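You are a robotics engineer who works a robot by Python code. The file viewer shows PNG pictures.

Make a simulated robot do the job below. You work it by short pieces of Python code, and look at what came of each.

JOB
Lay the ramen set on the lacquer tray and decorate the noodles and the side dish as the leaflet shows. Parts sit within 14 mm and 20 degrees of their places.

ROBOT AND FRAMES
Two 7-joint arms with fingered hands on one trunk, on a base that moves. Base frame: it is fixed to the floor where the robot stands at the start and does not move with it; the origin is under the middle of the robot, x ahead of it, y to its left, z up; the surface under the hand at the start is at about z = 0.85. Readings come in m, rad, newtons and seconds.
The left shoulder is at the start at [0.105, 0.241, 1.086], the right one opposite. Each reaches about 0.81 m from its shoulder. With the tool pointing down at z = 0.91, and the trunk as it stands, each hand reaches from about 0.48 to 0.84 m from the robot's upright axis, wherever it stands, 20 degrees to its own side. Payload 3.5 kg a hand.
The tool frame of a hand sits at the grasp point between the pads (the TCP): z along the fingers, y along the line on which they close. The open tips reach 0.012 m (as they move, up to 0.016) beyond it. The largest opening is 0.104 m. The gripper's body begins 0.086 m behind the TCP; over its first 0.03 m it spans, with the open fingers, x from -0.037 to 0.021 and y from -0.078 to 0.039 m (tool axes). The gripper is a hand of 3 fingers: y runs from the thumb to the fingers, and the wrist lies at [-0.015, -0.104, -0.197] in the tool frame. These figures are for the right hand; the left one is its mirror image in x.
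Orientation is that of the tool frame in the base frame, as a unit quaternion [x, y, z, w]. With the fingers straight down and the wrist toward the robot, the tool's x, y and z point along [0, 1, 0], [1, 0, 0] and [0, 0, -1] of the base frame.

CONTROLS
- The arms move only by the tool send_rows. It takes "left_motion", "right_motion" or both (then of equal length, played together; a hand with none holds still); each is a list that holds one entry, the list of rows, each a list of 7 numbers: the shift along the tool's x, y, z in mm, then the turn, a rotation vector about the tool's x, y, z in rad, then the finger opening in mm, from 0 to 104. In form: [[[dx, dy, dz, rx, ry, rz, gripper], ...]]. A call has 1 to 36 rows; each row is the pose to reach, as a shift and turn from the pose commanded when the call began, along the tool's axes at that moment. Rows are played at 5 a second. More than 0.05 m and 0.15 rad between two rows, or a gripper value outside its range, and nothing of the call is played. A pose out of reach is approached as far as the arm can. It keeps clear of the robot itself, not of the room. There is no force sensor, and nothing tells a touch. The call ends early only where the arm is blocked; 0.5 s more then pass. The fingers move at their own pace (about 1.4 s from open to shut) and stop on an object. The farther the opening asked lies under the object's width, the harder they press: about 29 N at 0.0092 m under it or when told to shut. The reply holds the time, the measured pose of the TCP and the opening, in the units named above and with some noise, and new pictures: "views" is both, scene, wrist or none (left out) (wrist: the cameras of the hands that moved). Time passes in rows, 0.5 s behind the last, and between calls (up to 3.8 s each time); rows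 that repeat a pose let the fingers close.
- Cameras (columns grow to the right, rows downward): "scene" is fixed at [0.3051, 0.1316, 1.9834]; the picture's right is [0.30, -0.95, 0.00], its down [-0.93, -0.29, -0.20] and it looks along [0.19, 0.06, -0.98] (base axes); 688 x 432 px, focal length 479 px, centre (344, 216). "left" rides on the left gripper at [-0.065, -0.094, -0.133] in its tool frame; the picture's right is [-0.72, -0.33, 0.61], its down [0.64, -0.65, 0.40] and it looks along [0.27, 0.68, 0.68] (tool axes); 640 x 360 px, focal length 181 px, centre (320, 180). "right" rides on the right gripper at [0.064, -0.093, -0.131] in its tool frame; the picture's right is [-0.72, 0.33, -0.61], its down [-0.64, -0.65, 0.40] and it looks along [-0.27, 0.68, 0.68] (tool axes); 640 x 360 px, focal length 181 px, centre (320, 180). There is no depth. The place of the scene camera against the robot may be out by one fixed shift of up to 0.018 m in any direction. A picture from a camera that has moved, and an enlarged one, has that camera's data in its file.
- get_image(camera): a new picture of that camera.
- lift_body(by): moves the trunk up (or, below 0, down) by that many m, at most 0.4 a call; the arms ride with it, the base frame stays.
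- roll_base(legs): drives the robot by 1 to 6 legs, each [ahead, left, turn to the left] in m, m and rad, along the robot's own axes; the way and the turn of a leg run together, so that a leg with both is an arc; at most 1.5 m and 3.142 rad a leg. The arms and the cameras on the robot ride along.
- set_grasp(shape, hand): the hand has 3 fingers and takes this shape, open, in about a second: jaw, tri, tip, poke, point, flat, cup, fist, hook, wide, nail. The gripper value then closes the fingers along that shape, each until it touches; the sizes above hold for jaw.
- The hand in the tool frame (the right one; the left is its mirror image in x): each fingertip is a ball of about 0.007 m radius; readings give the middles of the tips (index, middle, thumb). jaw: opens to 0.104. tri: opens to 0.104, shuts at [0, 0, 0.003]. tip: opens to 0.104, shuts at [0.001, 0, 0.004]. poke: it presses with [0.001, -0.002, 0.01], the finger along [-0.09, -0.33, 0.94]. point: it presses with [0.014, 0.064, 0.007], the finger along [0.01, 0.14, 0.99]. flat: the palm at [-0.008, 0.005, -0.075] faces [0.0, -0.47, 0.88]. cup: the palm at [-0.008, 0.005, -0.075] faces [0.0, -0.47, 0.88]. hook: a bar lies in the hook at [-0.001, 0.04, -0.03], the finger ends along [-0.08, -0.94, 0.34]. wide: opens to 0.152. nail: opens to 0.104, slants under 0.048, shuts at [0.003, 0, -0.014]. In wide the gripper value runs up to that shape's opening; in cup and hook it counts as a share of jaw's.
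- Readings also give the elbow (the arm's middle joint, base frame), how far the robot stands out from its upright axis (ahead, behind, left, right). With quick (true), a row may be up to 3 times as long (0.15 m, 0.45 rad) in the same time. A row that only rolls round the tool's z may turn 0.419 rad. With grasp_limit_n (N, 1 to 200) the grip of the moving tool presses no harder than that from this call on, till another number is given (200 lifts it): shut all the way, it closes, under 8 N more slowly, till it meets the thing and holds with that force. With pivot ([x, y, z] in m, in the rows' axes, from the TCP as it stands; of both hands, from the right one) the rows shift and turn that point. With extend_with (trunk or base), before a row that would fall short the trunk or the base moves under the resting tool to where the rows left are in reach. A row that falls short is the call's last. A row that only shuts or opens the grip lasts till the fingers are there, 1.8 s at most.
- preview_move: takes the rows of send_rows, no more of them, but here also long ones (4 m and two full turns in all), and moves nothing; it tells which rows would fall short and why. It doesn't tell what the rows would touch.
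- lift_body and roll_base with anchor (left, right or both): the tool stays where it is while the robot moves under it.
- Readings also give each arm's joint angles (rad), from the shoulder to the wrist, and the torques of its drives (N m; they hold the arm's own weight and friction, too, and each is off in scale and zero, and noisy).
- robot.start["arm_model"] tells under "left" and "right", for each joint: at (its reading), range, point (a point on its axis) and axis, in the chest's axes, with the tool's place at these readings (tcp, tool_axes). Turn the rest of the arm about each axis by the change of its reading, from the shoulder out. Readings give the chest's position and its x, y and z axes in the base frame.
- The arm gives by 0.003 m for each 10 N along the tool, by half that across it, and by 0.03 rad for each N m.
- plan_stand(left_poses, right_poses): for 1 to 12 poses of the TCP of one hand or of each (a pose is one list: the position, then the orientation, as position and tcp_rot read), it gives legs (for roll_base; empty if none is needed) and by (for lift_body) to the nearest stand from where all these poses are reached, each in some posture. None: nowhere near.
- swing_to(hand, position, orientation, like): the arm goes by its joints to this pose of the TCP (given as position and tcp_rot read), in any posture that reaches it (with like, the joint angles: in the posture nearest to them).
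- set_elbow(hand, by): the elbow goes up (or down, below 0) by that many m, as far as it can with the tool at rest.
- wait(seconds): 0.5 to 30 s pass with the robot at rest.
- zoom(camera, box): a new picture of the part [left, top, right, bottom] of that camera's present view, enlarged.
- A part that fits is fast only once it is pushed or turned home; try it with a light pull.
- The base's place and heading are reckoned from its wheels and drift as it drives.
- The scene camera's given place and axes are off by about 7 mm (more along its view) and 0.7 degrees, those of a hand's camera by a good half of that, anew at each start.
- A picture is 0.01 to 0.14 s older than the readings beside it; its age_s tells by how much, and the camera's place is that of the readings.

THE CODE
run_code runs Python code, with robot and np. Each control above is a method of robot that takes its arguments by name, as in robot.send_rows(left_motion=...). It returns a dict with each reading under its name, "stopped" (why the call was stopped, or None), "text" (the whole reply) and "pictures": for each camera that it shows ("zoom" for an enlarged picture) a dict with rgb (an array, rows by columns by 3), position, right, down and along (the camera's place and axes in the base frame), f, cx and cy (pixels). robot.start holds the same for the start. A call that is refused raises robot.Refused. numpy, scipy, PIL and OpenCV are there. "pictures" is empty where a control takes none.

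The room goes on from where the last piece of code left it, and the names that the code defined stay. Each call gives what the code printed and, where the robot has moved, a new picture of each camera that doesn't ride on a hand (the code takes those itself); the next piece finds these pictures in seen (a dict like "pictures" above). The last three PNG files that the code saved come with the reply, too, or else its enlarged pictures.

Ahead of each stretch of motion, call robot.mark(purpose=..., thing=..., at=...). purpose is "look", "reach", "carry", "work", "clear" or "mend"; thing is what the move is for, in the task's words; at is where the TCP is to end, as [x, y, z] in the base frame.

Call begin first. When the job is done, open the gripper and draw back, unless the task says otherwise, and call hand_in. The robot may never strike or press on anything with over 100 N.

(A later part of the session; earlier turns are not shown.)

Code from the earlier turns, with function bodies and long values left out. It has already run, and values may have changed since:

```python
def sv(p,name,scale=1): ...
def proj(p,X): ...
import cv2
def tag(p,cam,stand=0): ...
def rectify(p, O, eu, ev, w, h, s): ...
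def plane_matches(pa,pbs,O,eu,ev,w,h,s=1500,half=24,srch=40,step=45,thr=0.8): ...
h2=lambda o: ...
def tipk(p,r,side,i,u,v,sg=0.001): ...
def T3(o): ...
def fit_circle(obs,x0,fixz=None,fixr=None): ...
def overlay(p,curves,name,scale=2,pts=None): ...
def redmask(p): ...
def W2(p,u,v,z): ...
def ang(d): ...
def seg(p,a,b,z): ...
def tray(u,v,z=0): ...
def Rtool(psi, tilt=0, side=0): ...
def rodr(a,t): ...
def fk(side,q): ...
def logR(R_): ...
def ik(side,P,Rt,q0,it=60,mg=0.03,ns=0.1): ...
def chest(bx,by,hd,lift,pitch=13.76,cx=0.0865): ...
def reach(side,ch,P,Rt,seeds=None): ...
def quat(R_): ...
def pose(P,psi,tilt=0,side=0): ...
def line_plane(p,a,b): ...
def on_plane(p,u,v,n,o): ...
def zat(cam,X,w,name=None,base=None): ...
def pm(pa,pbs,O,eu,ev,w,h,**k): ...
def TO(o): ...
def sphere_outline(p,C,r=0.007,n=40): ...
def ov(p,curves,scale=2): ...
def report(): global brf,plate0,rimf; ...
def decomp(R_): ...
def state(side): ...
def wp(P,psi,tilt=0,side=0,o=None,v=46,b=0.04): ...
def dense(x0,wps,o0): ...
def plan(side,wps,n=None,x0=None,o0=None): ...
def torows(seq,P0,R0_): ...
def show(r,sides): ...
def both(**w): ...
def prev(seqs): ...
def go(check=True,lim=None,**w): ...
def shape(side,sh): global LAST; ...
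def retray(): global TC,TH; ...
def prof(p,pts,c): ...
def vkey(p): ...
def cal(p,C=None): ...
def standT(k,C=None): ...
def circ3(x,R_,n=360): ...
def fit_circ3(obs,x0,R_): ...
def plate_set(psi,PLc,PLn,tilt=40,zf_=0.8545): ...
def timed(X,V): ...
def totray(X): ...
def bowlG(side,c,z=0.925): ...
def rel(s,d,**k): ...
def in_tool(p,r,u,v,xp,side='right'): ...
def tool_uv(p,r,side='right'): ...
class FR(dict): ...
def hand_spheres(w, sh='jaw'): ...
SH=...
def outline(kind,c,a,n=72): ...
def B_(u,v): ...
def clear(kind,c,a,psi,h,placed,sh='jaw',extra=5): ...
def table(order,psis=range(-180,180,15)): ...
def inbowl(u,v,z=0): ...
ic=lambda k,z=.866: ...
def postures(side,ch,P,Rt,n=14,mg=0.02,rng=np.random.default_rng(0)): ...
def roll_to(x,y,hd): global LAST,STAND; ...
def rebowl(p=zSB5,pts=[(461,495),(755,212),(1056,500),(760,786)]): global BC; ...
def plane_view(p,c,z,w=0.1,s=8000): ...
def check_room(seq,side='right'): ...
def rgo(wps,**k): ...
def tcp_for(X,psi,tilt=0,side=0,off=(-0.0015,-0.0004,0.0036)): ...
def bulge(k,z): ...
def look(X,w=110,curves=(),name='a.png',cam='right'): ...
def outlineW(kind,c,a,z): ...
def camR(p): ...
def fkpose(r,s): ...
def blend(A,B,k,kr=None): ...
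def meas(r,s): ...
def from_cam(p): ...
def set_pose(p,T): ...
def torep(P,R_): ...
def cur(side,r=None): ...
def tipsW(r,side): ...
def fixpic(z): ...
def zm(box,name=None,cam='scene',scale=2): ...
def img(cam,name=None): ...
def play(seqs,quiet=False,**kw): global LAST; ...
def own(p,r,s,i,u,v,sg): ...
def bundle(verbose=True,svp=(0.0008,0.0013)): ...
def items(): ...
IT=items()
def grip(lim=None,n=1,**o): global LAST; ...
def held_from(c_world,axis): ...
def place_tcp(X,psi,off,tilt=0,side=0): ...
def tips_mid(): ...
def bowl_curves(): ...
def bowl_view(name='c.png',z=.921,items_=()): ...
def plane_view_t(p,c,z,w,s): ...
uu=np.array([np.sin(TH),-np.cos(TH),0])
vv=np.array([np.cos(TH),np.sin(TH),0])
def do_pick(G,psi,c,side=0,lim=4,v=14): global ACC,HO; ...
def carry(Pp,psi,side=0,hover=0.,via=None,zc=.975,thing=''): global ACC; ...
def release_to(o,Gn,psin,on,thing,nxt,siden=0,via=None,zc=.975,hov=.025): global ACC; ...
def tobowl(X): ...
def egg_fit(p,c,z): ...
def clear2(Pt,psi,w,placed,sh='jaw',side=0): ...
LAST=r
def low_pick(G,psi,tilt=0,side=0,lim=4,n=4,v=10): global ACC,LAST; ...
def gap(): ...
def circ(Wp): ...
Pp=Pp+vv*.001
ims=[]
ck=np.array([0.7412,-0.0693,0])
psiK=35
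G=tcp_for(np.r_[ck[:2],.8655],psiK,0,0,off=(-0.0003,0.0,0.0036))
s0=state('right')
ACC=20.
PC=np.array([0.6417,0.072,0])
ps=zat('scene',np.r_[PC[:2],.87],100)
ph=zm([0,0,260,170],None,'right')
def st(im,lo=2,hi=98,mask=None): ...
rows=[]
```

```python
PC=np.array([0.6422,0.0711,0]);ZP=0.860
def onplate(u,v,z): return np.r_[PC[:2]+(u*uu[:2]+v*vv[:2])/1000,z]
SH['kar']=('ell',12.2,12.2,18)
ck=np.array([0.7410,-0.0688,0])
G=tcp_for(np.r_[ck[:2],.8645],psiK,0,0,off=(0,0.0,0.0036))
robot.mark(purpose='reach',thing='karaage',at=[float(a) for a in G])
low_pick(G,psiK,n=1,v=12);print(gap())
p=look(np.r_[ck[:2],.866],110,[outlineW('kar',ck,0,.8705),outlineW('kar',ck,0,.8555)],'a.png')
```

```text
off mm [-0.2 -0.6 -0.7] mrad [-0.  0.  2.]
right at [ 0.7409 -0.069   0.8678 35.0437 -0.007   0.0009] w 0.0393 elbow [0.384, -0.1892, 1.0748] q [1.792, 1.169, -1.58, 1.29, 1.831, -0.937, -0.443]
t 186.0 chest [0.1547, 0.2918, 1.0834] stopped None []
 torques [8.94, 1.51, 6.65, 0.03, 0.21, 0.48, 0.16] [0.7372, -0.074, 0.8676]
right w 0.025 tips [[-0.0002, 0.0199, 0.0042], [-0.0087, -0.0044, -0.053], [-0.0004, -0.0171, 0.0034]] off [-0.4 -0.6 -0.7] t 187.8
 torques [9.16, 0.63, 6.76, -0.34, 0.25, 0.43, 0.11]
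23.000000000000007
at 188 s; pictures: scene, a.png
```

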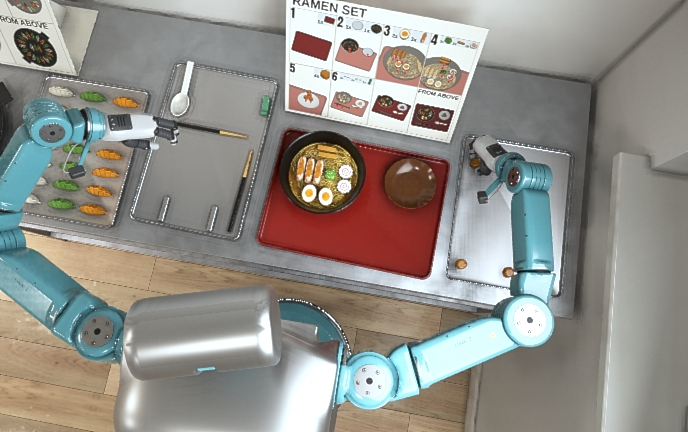

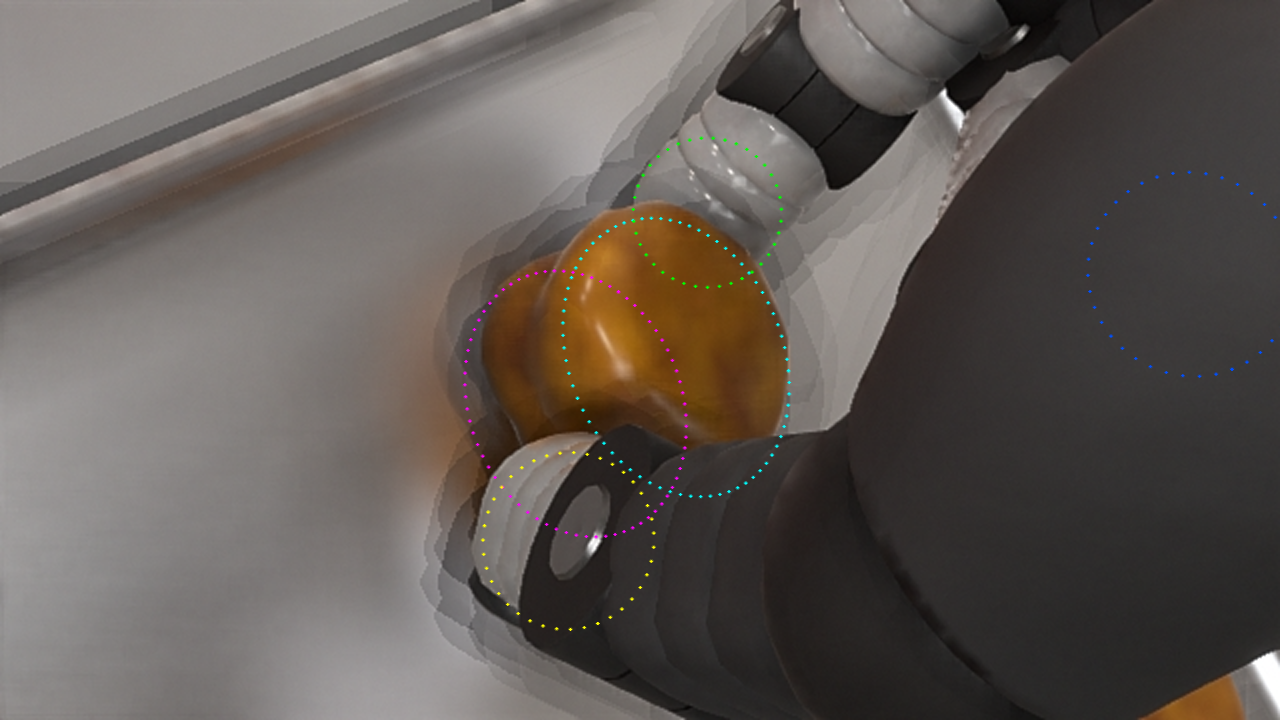

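```python
def kcarry(uv,zb,psiP,HO,via=None,hov=.008,zc=.915,name='a.png',others=()):
    global ACC,Pp,p
    X=onplate(*uv,zb);Pp=place_tcp(X,psiP,HO)
    robot.mark(purpose='carry',thing='karaage',at=[float(a) for a in Pp]);s0=state('right');ACC=16.
    mid=via or [wp([*(s0[:2]*.5+Pp[:2]*.5),zc+.008],(s0[3]+psiP)/2,0,0,b=.08)]
    rgo([wp([s0[0],s0[1],zc-.005],*s0[3:],v=14,b=.02)]+mid+[wp([Pp[0],Pp[1],max(zc,Pp[2]+.035)],psiP,0,0,b=.02),wp(Pp+[0,0,hov],psiP,0,0,v=16)])
    print(gap(),LAST['right_fingertips'])
    p=look(X+[0,0,.012],130,[outlineW('kar',X,0,zb+hov+.017),outlineW('kar',X,0,zb+hov+.002)]+[outlineW('kar',o,0,ZP+.017) for o in others],name)
HO=np.array([0,0.001,0.0143])
psiP=35;kcarry((-14,-8.1),ZP,psiP,HO)
```

```text
room (sill/wall, leaflet, lowest): {'wrist': (np.float64(0.118), np.float64(0.239), np.float64(1.019)), 'cam': (np.float64(0.213), np.float64(0.243), np.float64(0.98)), 'knuckle': (np.float64(0.228), np.float64(0.05), np.float64(0.9)), 'palm': (np.float64(0.167), np.float64(0.138), np.float64(0.945))}
10 rows: every row is in reach
right fingertips at the last pose, as now bent (base frame): [[0.646, 0.092, 0.878], [0.632, 0.071, 0.935], [0.616, 0.071, 0.879]]
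  off mm [ 0.2  0.4 -0.5] mrad [ 0. -0.  2.]
right at [ 0.6322  0.0839  0.8821 35.0495  0.0027  0.0015] w 0.0258 elbow [0.3661, -0.2004, 1.0865] q [1.922, 1.241, -1.686, 2.054, 1.342, -0.935, 0.422]
t 190.2 chest [0.1544, 0.2918, 1.0836] stopped None []
22.8 [[-0.0001, 0.0203, 0.0028], [-0.0099, -0.0033, -0.056], [-0.0009, -0.0165, 0.0015]]
at 190 s; pictures: scene, a.png
```

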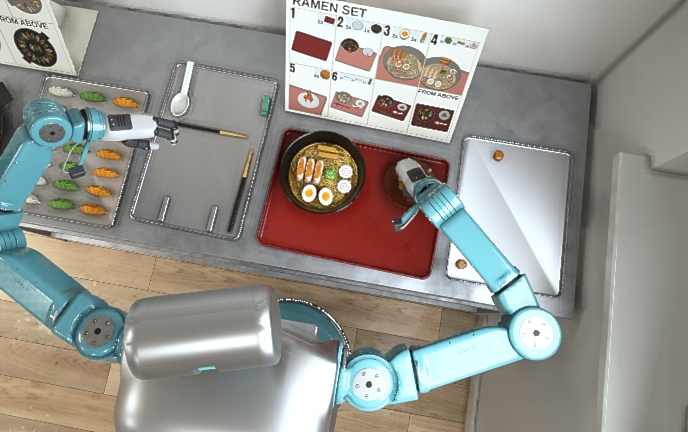

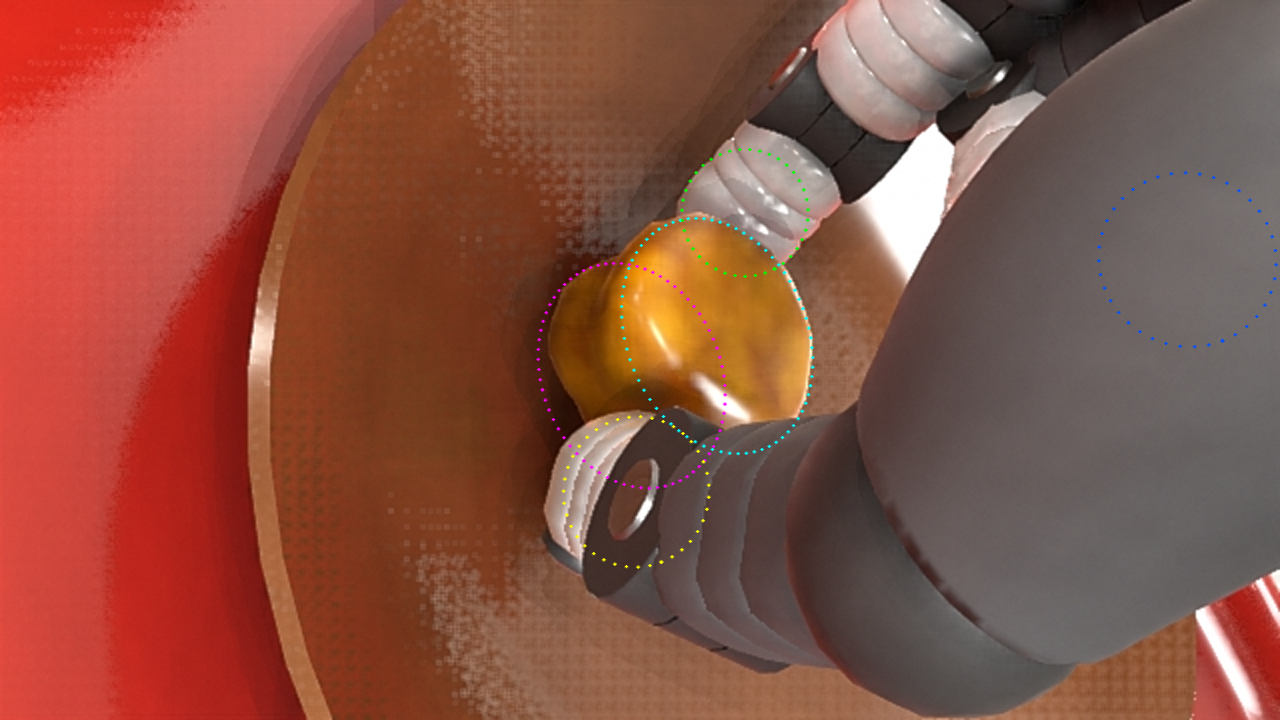

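```python
def kset(Pp,psiP,o=35):
    global ACC
    ACC=16.;play(both(right=[wp(Pp,psiP,0,0,v=7)]));print(gap(),LAST['right_joint torques'])
    s0=state('right');robot.mark(purpose='clear',thing='karaage',at=[float(a) for a in s0[:3]+[0,0,.04]]);grip(right=o)
def kreach(ck,psiK,via=None,zc=.918):
    global ACC,G,p
    G=tcp_for(np.r_[ck[:2],.8645],psiK,0,0,off=(0,0.0,0.0036))
    s0=state('right');robot.mark(purpose='reach',thing='karaage',at=[float(a) for a in G]);ACC=20.
    mid=via or [wp([*(s0[:2]*.5+G[:2]*.5),zc+.005],(s0[3]+psiK)/2,0,0,b=.08)]
    rgo([wp([s0[0],s0[1],zc],*s0[3:],v=18,b=.018)]+mid+[wp(G+[0,0,.048],psiK,0,0,b=.02),wp(G+[0,0,.024],psiK,0,0,v=16)])
    p=look(np.r_[ck[:2],.866],110,[outlineW('kar',ck,0,.8705),outlineW('kar',ck,0,.8555)],'a.png')
def plate_view(z,name,marks=()):
    q=zat('scene',np.r_[PC[:2],.87],60);im=plane_view_t(q,PC,z,.08,10000).copy()
    for u_,v_ in marks:
        for t in np.linspace(0,2*np.pi,48): cv2.circle(im,(int(400+10*u_+125*np.cos(t)),int(400-10*v_+125*np.sin(t))),1,(0,255,255),-1)
    sv(im,name);return q
KP=[(-14,-8.1),(0,16.2),(14,-8.1)]
kset(Pp,psiP)
p=look(onplate(-14,-8.1,ZP+.012),130,[outlineW('kar',onplate(-14,-8.1,0),0,ZP+.017),outlineW('kar',onplate(-14,-8.1,0),0,ZP+.002)],'b.png')
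ck=np.array([0.4923,-0.0980,0]);psiK=62
kreach(ck,psiK)
plate_view(ZP+.016,'c.png',KP);None
```

```text
off mm [-0.6  0.8  1. ] mrad [ 1. -0.  2.]
right at [ 0.6319  0.0841  0.8747 35.0456  0.0071  0.0097] w 0.0258 elbow [0.3672, -0.2003, 1.0833] q [1.904, 1.241, -1.689, 2.054, 1.325, -0.92, 0.428]
t 190.9 chest [0.1542, 0.2918, 1.0836] stopped None []
20.60000000000001 [6.98, -0.03, 6.18, 0.02, -0.02, 0.36, 0.12]
right w 0.0365 tips [[-0.0001, 0.0233, 0.0051], [-0.009, -0.0038, -0.0481], [0.0003, -0.0246, 0.0024]] off [-0.4  0.3 -0. ] t 192.3
room (sill/wall, leaflet, lowest): {'wrist': (np.float64(0.083), np.float64(0.25), np.float64(1.027)), 'cam': (np.float64(0.152), np.float64(0.273), np.float64(0.988)), 'knuckle': (np.float64(0.232), np.float64(0.101), np.float64(0.908)), 'palm': (np.float64(0.153), np.float64(0.168), np.float64(0.953))}
10 rows: every row is in reach
right fingertips at the last pose, as now bent (base frame): [[0.501, -0.08, 0.889], [0.496, -0.109, 0.941], [0.478, -0.124, 0.891]]
  off mm [ 1.3 -1.   1.2] mrad [ 1.  2. -4.]
right at [ 0.4928 -0.0984  0.8926 61.9043 -0.005   0.0375] w 0.0361 elbow [0.1795, -0.2471, 1.0618] q [2.018, 1.897, -1.662, 2.019, 2.037, -1.244, -0.869]
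t 194.7 chest [0.1555, 0.2931, 1.0806] stopped None []
at 195 s; pictures: scene, b.png, a.png, c.png
```

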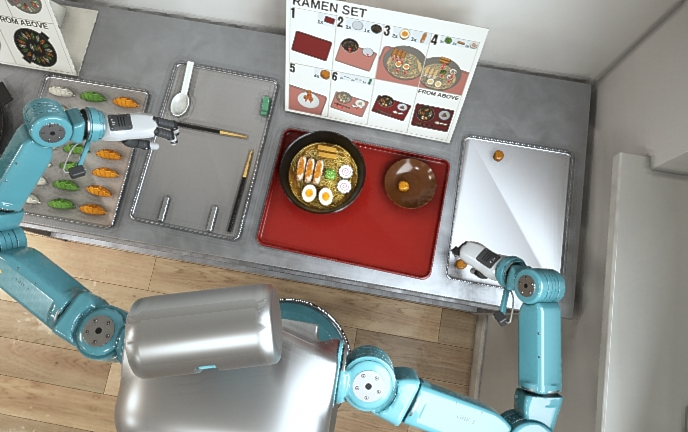

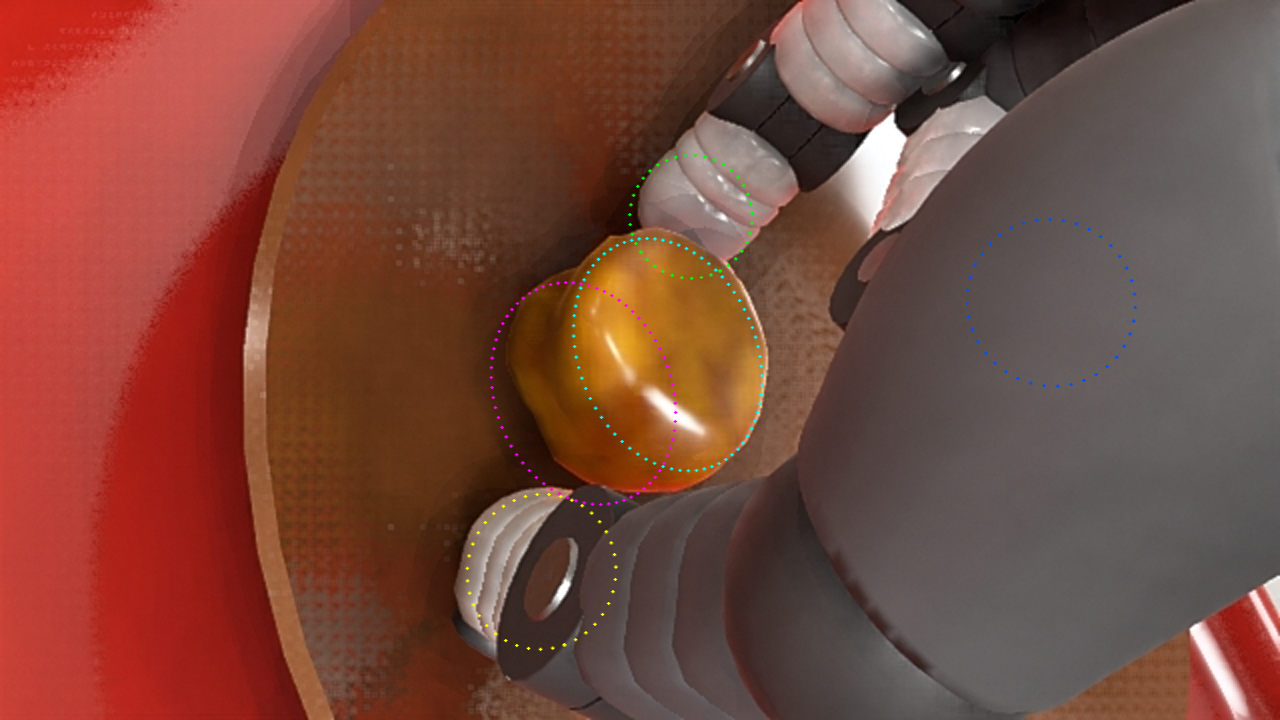

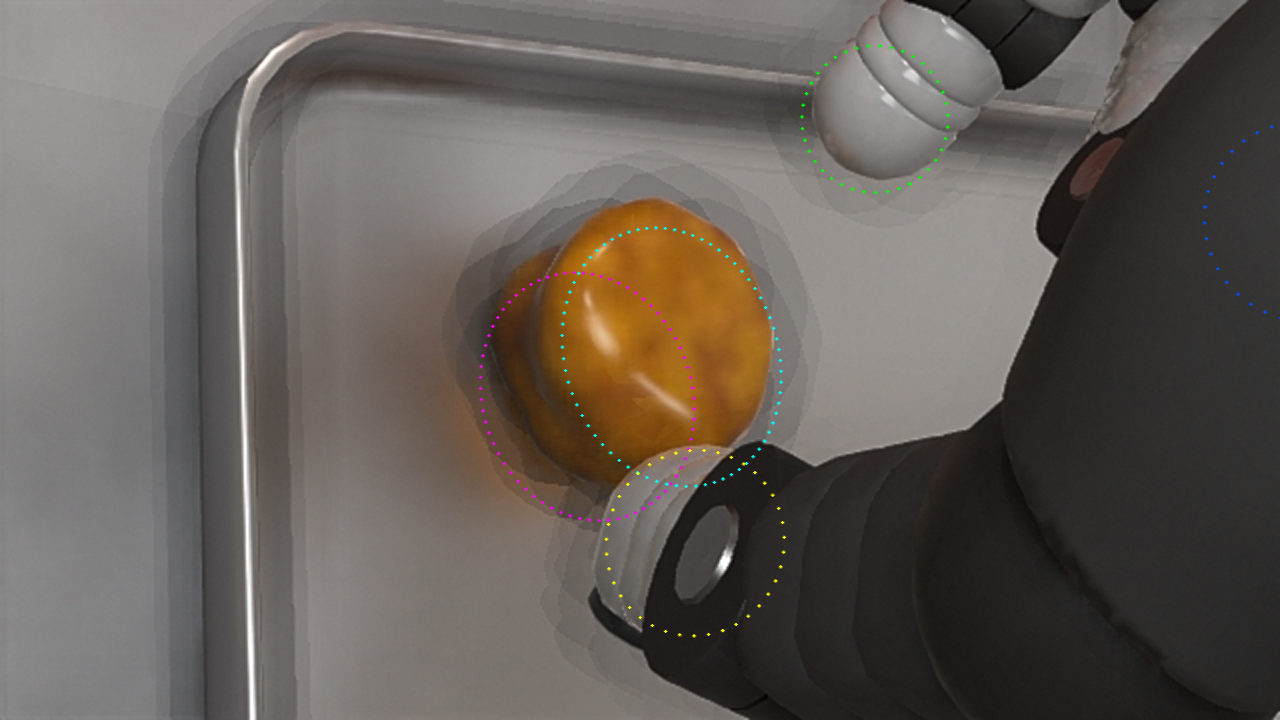

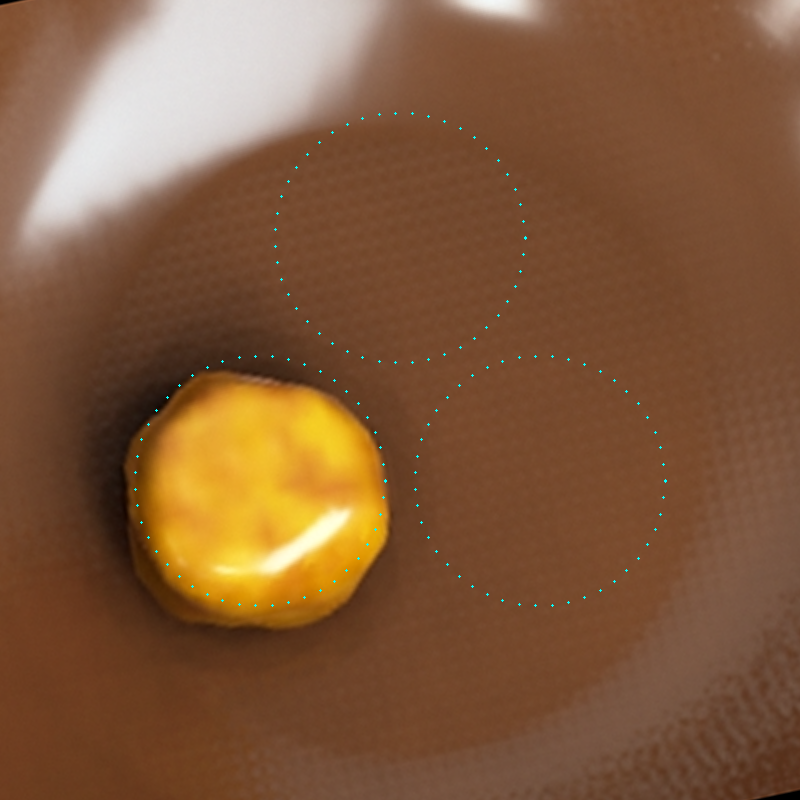

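```python
print('rim top',np.round([W2(p,u,v,.861) for u,v in [(400,32),(800,82),(1080,115)]],4),'foot',np.round([W2(p,u,v,.8535) for u,v in [(400,95),(750,135)]],4))
def kshift(p,du,dv):
    a=np.r_[ck[:2],.864];u,v=proj(cal(p),a)*2;d=W2(p,u+du,v+dv,.864)-a;return np.r_[d[:2],0]
d=kshift(p,-2,-24);print(d);ck=ck+d*0.8
psiK=55;G=tcp_for(np.r_[ck[:2],.8645],psiK,0,0,off=(0,0.0005,0.0036));print('index',G+Rtool(psiK)@[0,.0245,.004])
```

```text
rim top [[ 0.467  -0.0672  0.861 ]
 [ 0.5154 -0.0614  0.861 ]
 [ 0.5588 -0.0559  0.861 ]] foot [[ 0.4711 -0.0702  0.8535]
 [ 0.5138 -0.0654  0.8535]]
[-0.0002  0.0023  0.    ]
index [ 0.5059 -0.0765  0.8641]
at 195 s; pictures: none, as the robot has not moved
```

```python
psiK=62;G=tcp_for(np.r_[ck[:2],.8645],psiK,0,0,off=(0,0.0007,0.0036))
robot.mark(purpose='reach',thing='karaage',at=[float(a) for a in G])
low_pick(G,psiK,n=1,v=12);print(gap())
p=look(np.r_[ck[:2],.866],110,[outlineW('kar',ck,0,.8705),outlineW('kar',ck,0,.8555)],'b.png')
if gap()>19:
    t=np.array(LAST['right_fingertips']);HO=np.array([0,(t[0,1]+t[2,1])/2,0.0143]);print(HO)
    psiP=92;kcarry((0,15.8),ZP,psiP,HO,others=[onplate(-14,-8.8,0)],zc=.92,hov=.01)
```

```text
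off mm [-0.6  0.2  0.2] mrad [-0.  1.  3.]
right at [ 0.4916 -0.0967  0.8682 62.0605 -0.0107  0.0189] w 0.0361 elbow [0.1765, -0.2424, 1.0548] q [1.983, 1.904, -1.721, 2.028, 2.023, -1.171, -0.916]
t 195.8 chest [0.1553, 0.2931, 1.0806] stopped None []
 torques [1.33, -2.68, 6.61, -0.27, 0.44, 0.17, 0.17] [0.4878, -0.1005, 0.8686]
right w 0.0219 tips [[0.0002, 0.017, 0.0044], [-0.0077, -0.0032, -0.0531], [0.0002, -0.019, 0.0036]] off [-0.2  0.4  0.7] t 197.4
 torques [1.31, -1.56, 6.34, 0.0, 0.41, 0.22, 0.11]
22.000000000000007
[ 0.     -0.001   0.0143]
room (sill/wall, leaflet, lowest): {'wrist': (np.float64(0.085), np.float64(0.149), np.float64(1.019)), 'cam': (np.float64(0.153), np.float64(0.212), np.float64(0.98)), 'knuckle': (np.float64(0.234), np.float64(0.104), np.float64(0.9)), 'palm': (np.float64(0.155), np.float64(0.119), np.float64(0.945))}
12 rows: every row is in reach
right fingertips at the last pose, as now bent (base frame): [[0.655, 0.087, 0.88], [0.664, 0.066, 0.937], [0.656, 0.051, 0.881]]
  off mm [ 0.7  0.2 -2.2] mrad [ 1.  2. -2.]
right at [ 0.6582  0.0735  0.8834 91.947   0.0254  0.038 ] w 0.0216 elbow [0.4217, -0.1552, 1.085] q [1.845, 1.005, -1.616, 1.419, 2.175, -1.251, -1.154]
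t 200.2 chest [0.1537, 0.2928, 1.0851] stopped None []
22.000000000000007 [[0.0002, 0.017, 0.0044], [-0.0076, -0.0039, -0.0545], [0.0002, -0.019, 0.0036]]
at 200 s; pictures: scene, b.png, a.png
```

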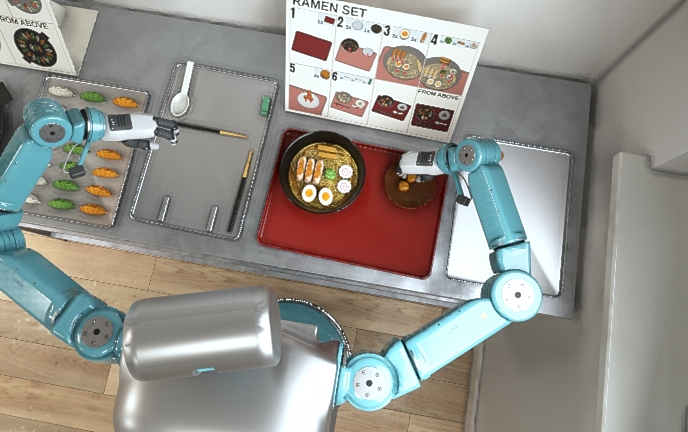

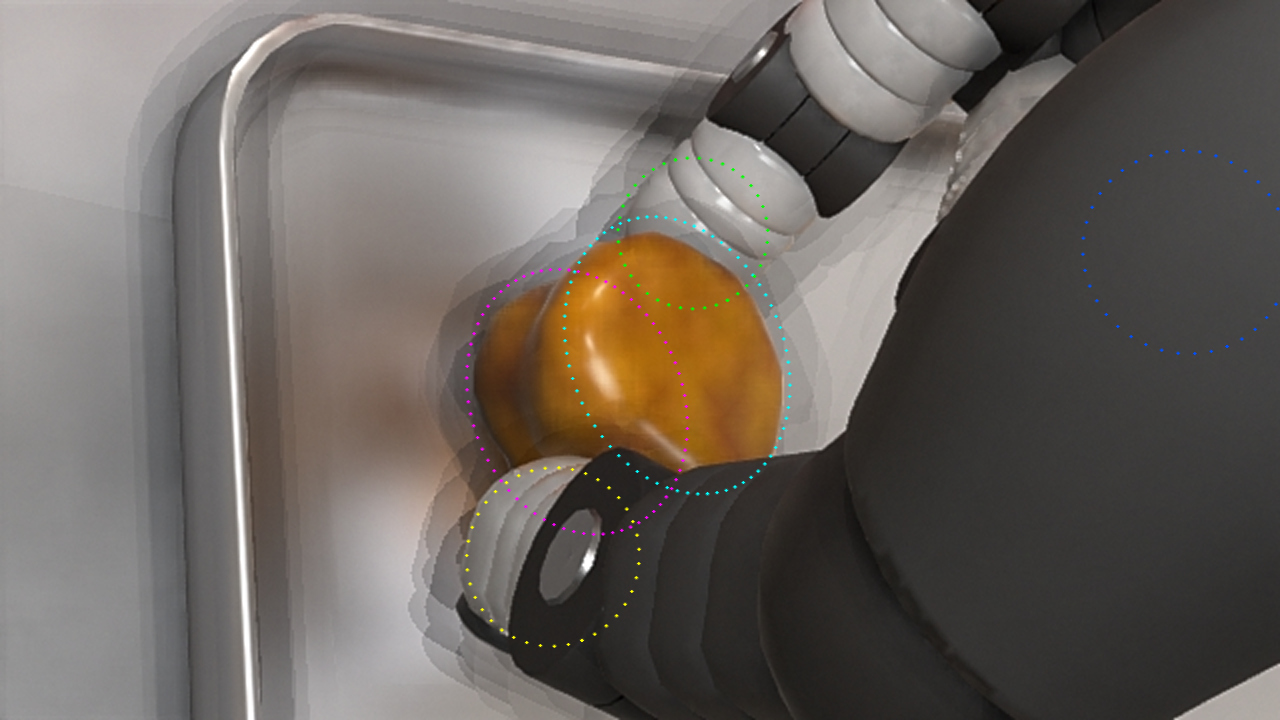

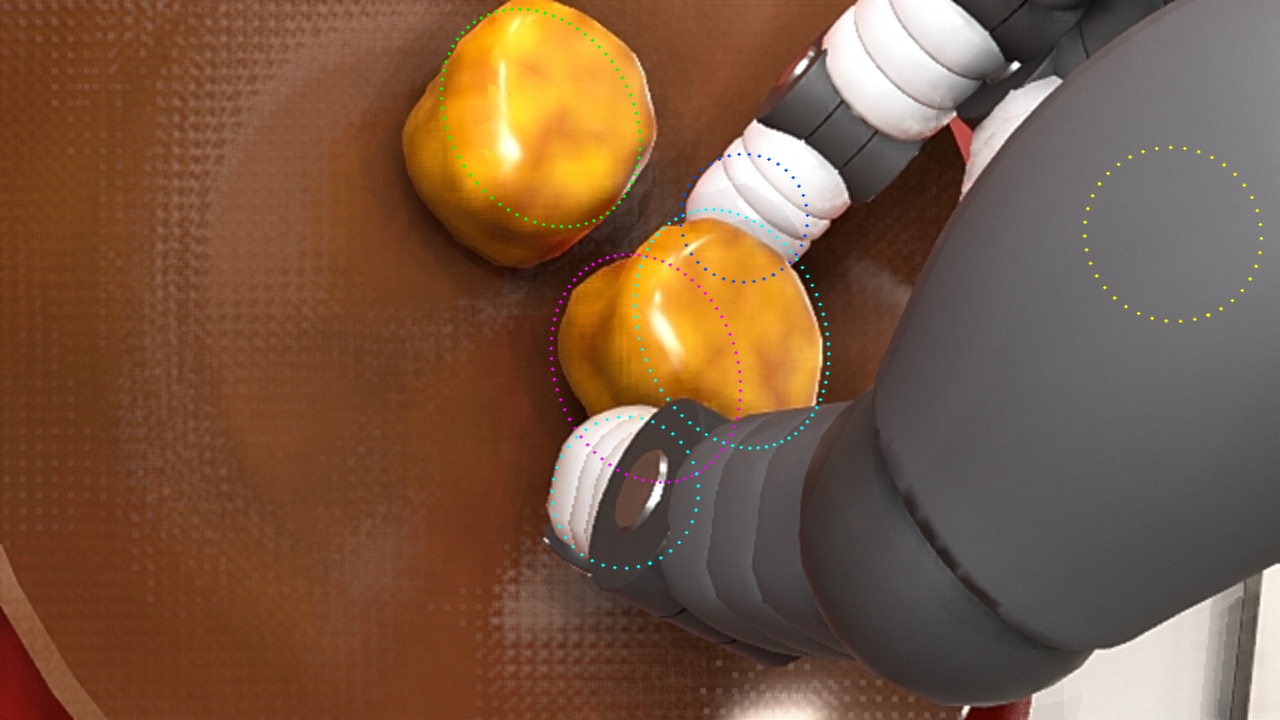

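```python
kset(Pp+[0,0,.0005],psiP)
p=look(onplate(0,16,ZP+.012),130,[outlineW('kar',onplate(0,15.8,0),0,ZP+.017),outlineW('kar',onplate(-14,-8.8,0),0,ZP+.017)],'b.png')
ck=np.array([0.5065,-0.2075,0]);psiK=15
kreach(ck,psiK,zc=.922)
plate_view(ZP+.016,'c.png',KP);None
```

```text
off mm [0.1 0.1 1.3] mrad [ 2.  0. -2.]
right at [ 0.6579  0.0735  0.8753 91.9457  0.052   0.0087] w 0.0218 elbow [0.421, -0.1553, 1.0822] q [1.829, 1.005, -1.616, 1.419, 2.171, -1.239, -1.162]
t 201.0 chest [0.1535, 0.2927, 1.0851] stopped None []
22.000000000000007 [8.86, -0.46, 6.03, -0.67, 0.38, 0.11, 0.03]
right w 0.0325 tips [[-0.0008, 0.0236, 0.004], [-0.0083, -0.0046, -0.0484], [-0.0002, -0.0244, 0.0027]] off [-0.1  0.2 -0.6] t 202.2
room (sill/wall, leaflet, lowest): {'wrist': (np.float64(0.036), np.float64(0.15), np.float64(1.029)), 'cam': (np.float64(0.139), np.float64(0.213), np.float64(0.99)), 'knuckle': (np.float64(0.104), np.float64(0.105), np.float64(0.91)), 'palm': (np.float64(0.062), np.float64(0.119), np.float64(0.955))}
14 rows: every row is in reach
right fingertips at the last pose, as now bent (base frame): [[0.527, -0.205, 0.889], [0.502, -0.22, 0.942], [0.48, -0.218, 0.89]]
  off mm [ 0.2 -0.6  1.1] mrad [-4.  1.  1.]
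right at [ 0.5066 -0.2077  0.8925 15.0232 -0.0512 -0.0905] w 0.0334 elbow [0.1302, -0.2342, 1.047] q [2.054, 2.068, -1.649, 1.974, 1.66, -1.103, -0.241]
t 205.6 chest [0.1542, 0.292, 1.0826] stopped None []
at 206 s; pictures: scene, b.png, a.png, c.png
```

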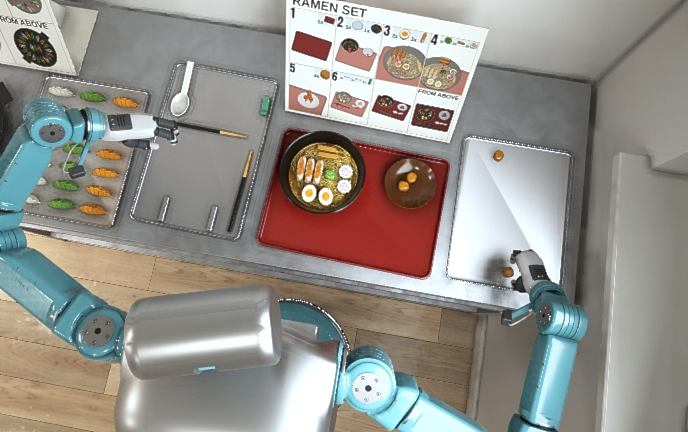

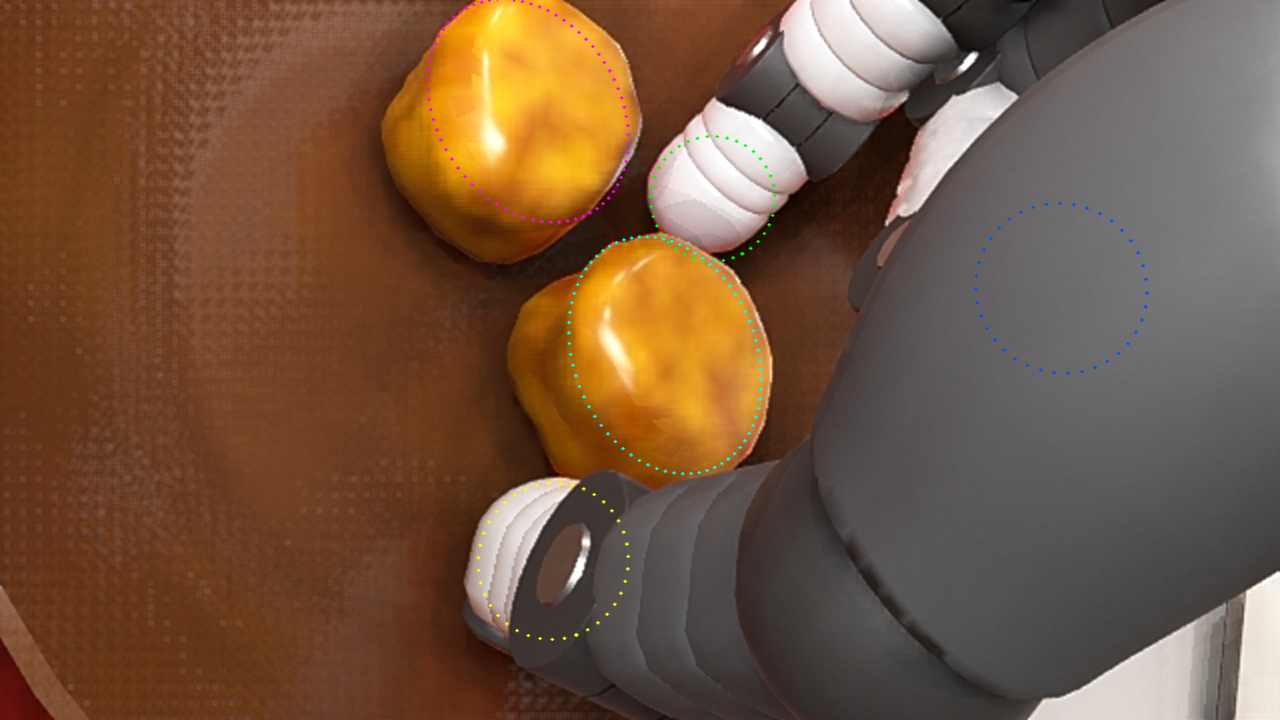

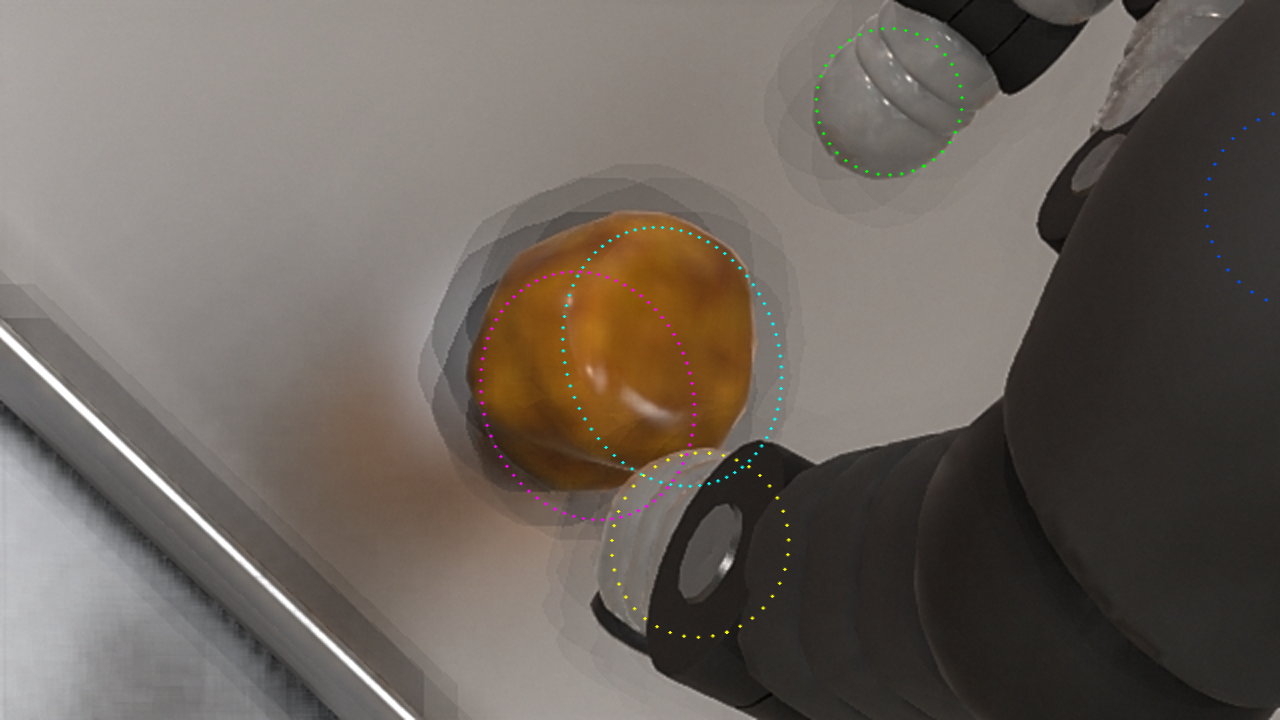

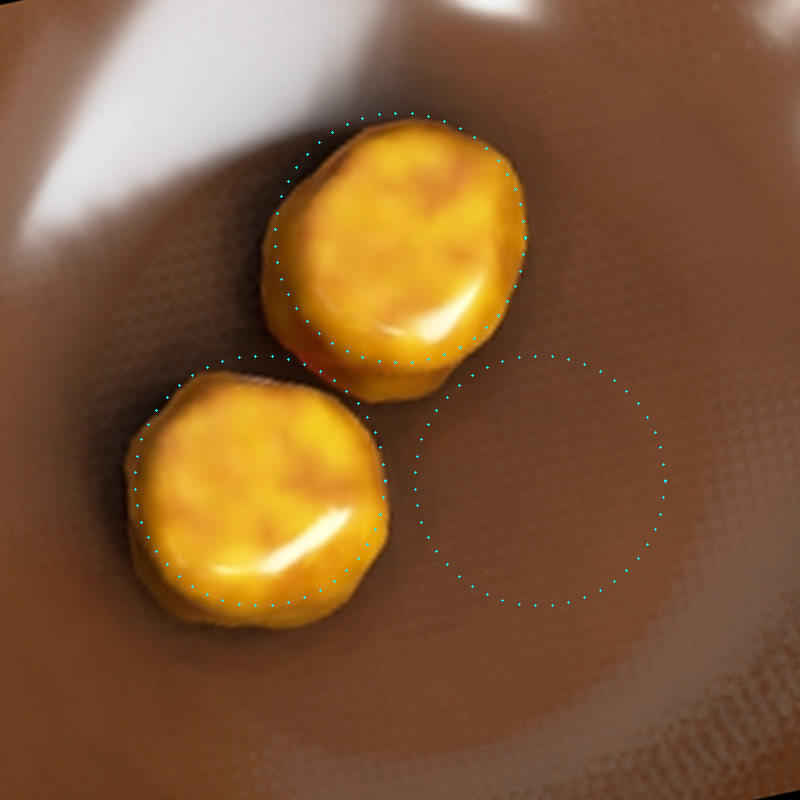

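```python
d=kshift(p,-18,-20);print(d);ck=ck+d*0.85
G=tcp_for(np.r_[ck[:2],.8645],psiK,0,0,off=(0,0.0,0.0036))
robot.mark(purpose='reach',thing='karaage',at=[float(a) for a in G])
low_pick(G,psiK,n=1,v=12);print(gap())
p=look(np.r_[ck[:2],.866],110,[outlineW('kar',ck,0,.8705),outlineW('kar',ck,0,.8555)],'b.png')
if gap()>19:
    t=np.array(LAST['right_fingertips']);HO=np.array([0,(t[0,1]+t[2,1])/2,0.0143]);print(HO)
    psiP=-25;kcarry((14.2,-8.8),ZP,psiP,HO,others=[onplate(-14,-8.8,0),onplate(0,15.6,0)],zc=.922,hov=.021)
```

```text
[-0.0002  0.0026  0.    ]
  off mm [ 0.1 -0.4 -0.1] mrad [-5.  2.  2.]
right at [ 0.5064 -0.2054  0.8681 15.0496 -0.0656 -0.1082] w 0.0334 elbow [0.1258, -0.2347, 1.0462] q [2.033, 2.073, -1.721, 1.984, 1.634, -1.018, -0.248]
t 206.5 chest [0.1542, 0.292, 1.0826] stopped None []
 torques [-0.44, -2.4, 6.62, 0.46, 0.13, 0.53, 0.13] [0.503, -0.2095, 0.8676]
right w 0.0211 tips [[-0.0003, 0.0173, 0.004], [-0.0079, -0.0034, -0.0528], [-0.0002, -0.0189, 0.0028]] off [-0.1 -0.4  0.1] t 207.8
 torques [-0.12, -3.16, 6.78, 0.12, 0.21, 0.46, 0.11]
22.199999999999996
[ 0.     -0.0008  0.0143]
room (sill/wall, leaflet, lowest): {'wrist': (np.float64(0.038), np.float64(0.268), np.float64(1.019)), 'cam': (np.float64(0.141), np.float64(0.217), np.float64(0.98)), 'knuckle': (np.float64(0.106), np.float64(0.107), np.float64(0.9)), 'palm': (np.float64(0.064), np.float64(0.18), np.float64(0.945))}
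13 rows: every row is in reach
right fingertips at the last pose, as now bent (base frame): [[0.649, 0.045, 0.893], [0.626, 0.047, 0.949], [0.616, 0.061, 0.894]]
  off mm [1.7 1.6 0.1] mrad [ 3. -8. -1.]
right at [  0.636    0.0565   0.8953 -25.0193   0.1377   0.1329] w 0.021 elbow [0.4085, -0.1691, 1.0883] q [1.897, 1.065, -1.602, 2.15, 0.97, -1.628, 1.641]
t 210.8 chest [0.155, 0.292, 1.0812] stopped None []
22.199999999999996 [[-0.0003, 0.0173, 0.004], [-0.0089, -0.0048, -0.0548], [-0.0002, -0.0189, 0.0028]]
at 211 s; pictures: scene, b.png, a.png
```

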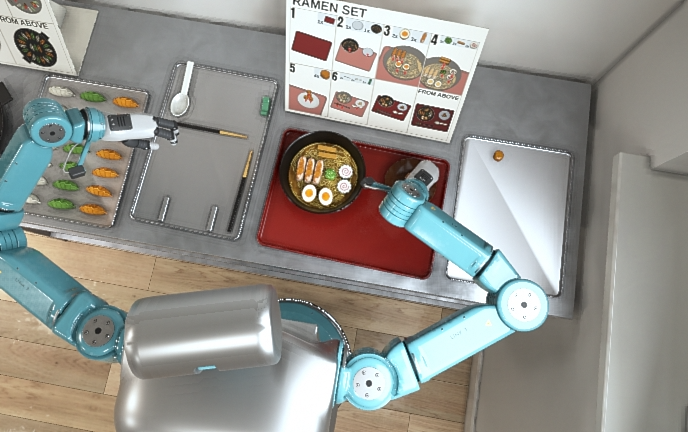

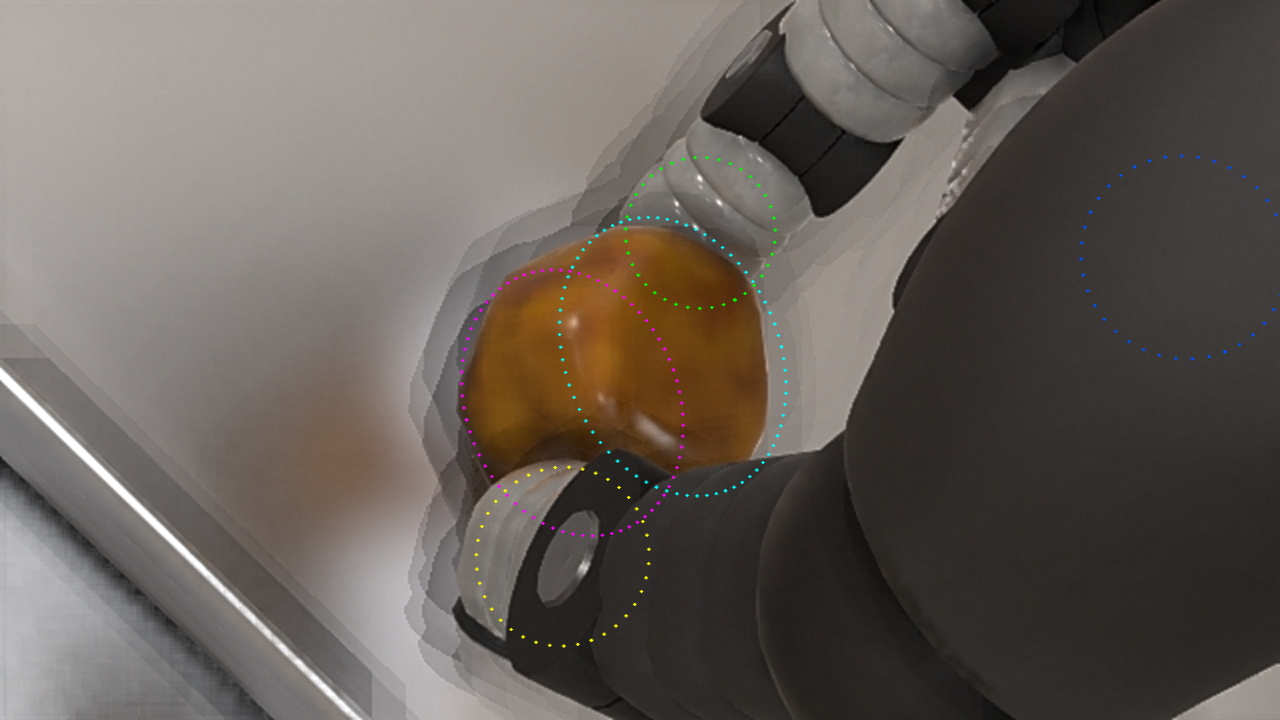

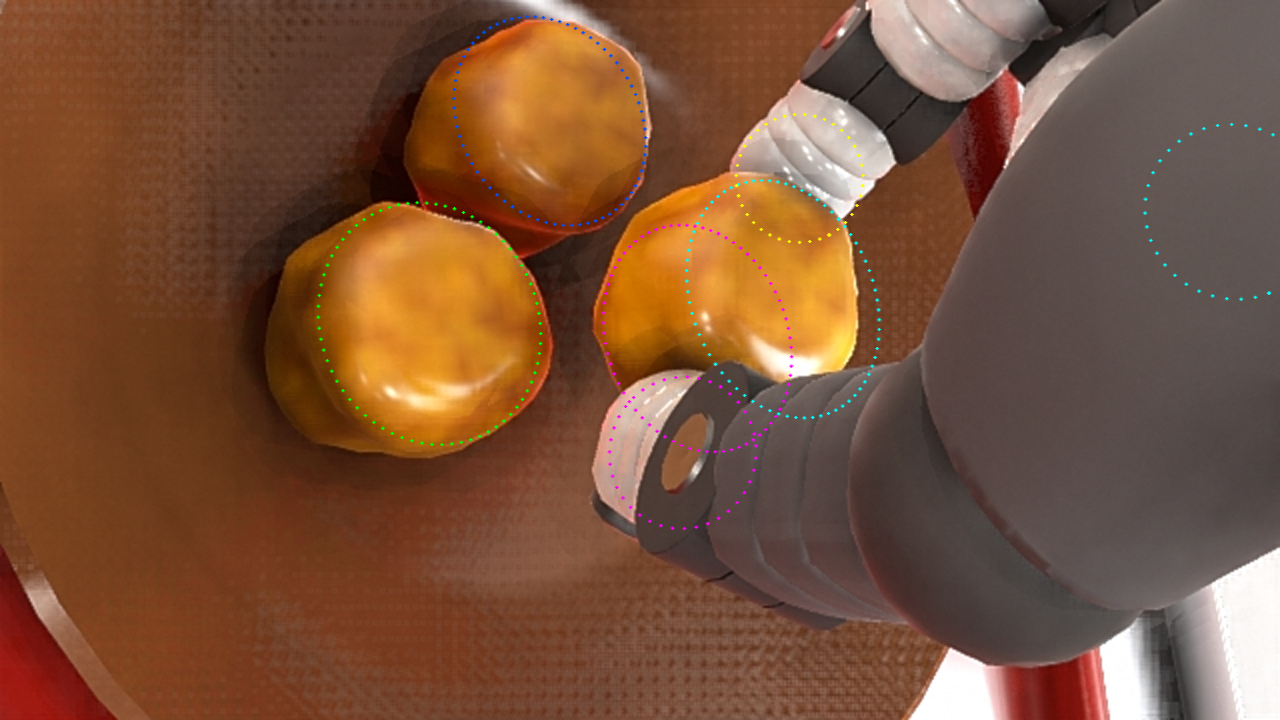

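```python
Pp=Pp-Rtool(psiP)[:,0]*.001+[0,0,.0005]
ACC=16.;play(both(right=[wp(Pp+[0,0,.007],psiP,0,0,v=10,b=.001),wp(Pp,psiP,0,0,v=6)]));print(gap(),LAST['right_joint torques'])
s0=state('right');robot.mark(purpose='clear',thing='karaage',at=[float(a) for a in s0[:3]+[0,0,.04]]);grip(right=35)
p=look(onplate(8,-4,ZP+.012),130,[outlineW('kar',onplate(14.2,-8.8,0),0,ZP+.017),outlineW('kar',onplate(0,15.6,0),0,ZP+.017),outlineW('kar',onplate(-14,-8.8,0),0,ZP+.017)],'b.png')
ck=np.array([0.7776,-0.1190,0]);psiK=-25
kreach(ck,psiK,zc=.92)
plate_view(ZP+.016,'c.png',KP);None
```

```text
off mm [ 0.  -0.2  1.8] mrad [ 1. -1.  2.]
right at [  0.6349   0.0549   0.8755 -24.9606   0.0125   0.0196] w 0.021 elbow [0.4091, -0.1723, 1.0795] q [1.854, 1.072, -1.621, 2.154, 0.929, -1.6, 1.653]
t 212.1 chest [0.1549, 0.292, 1.0812] stopped None []
22.199999999999996 [7.32, 0.62, 5.8, -0.23, -0.37, 0.0, 0.12]
right w 0.0343 tips [[-0.0002, 0.0249, 0.0041], [-0.0092, -0.0038, -0.0483], [0.0, -0.0256, 0.0041]] off [0.2 0.1 0.1] t 213.4
room (sill/wall, leaflet, lowest): {'wrist': (np.float64(0.169), np.float64(0.194), np.float64(1.028)), 'cam': (np.float64(0.259), np.float64(0.107), np.float64(0.989)), 'knuckle': (np.float64(0.139), np.float64(0.076), np.float64(0.909)), 'palm': (np.float64(0.148), np.float64(0.129), np.float64(0.954))}
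10 rows: every row is in reach
right fingertips at the last pose, as now bent (base frame): [[0.797, -0.134, 0.888], [0.767, -0.13, 0.94], [0.751, -0.112, 0.889]]
  off mm [-0.2  0.3  0.6] mrad [-1.  1.  1.]
right at [  0.7775  -0.1189   0.8923 -24.972   -0.012   -0.0218] w 0.0347 elbow [0.4067, -0.1702, 1.0835] q [1.82, 1.077, -1.548, 1.328, 1.066, -1.175, 0.92]
t 215.9 chest [0.1533, 0.2916, 1.0873] stopped None []
at 216 s; pictures: scene, b.png, a.png, c.png
```

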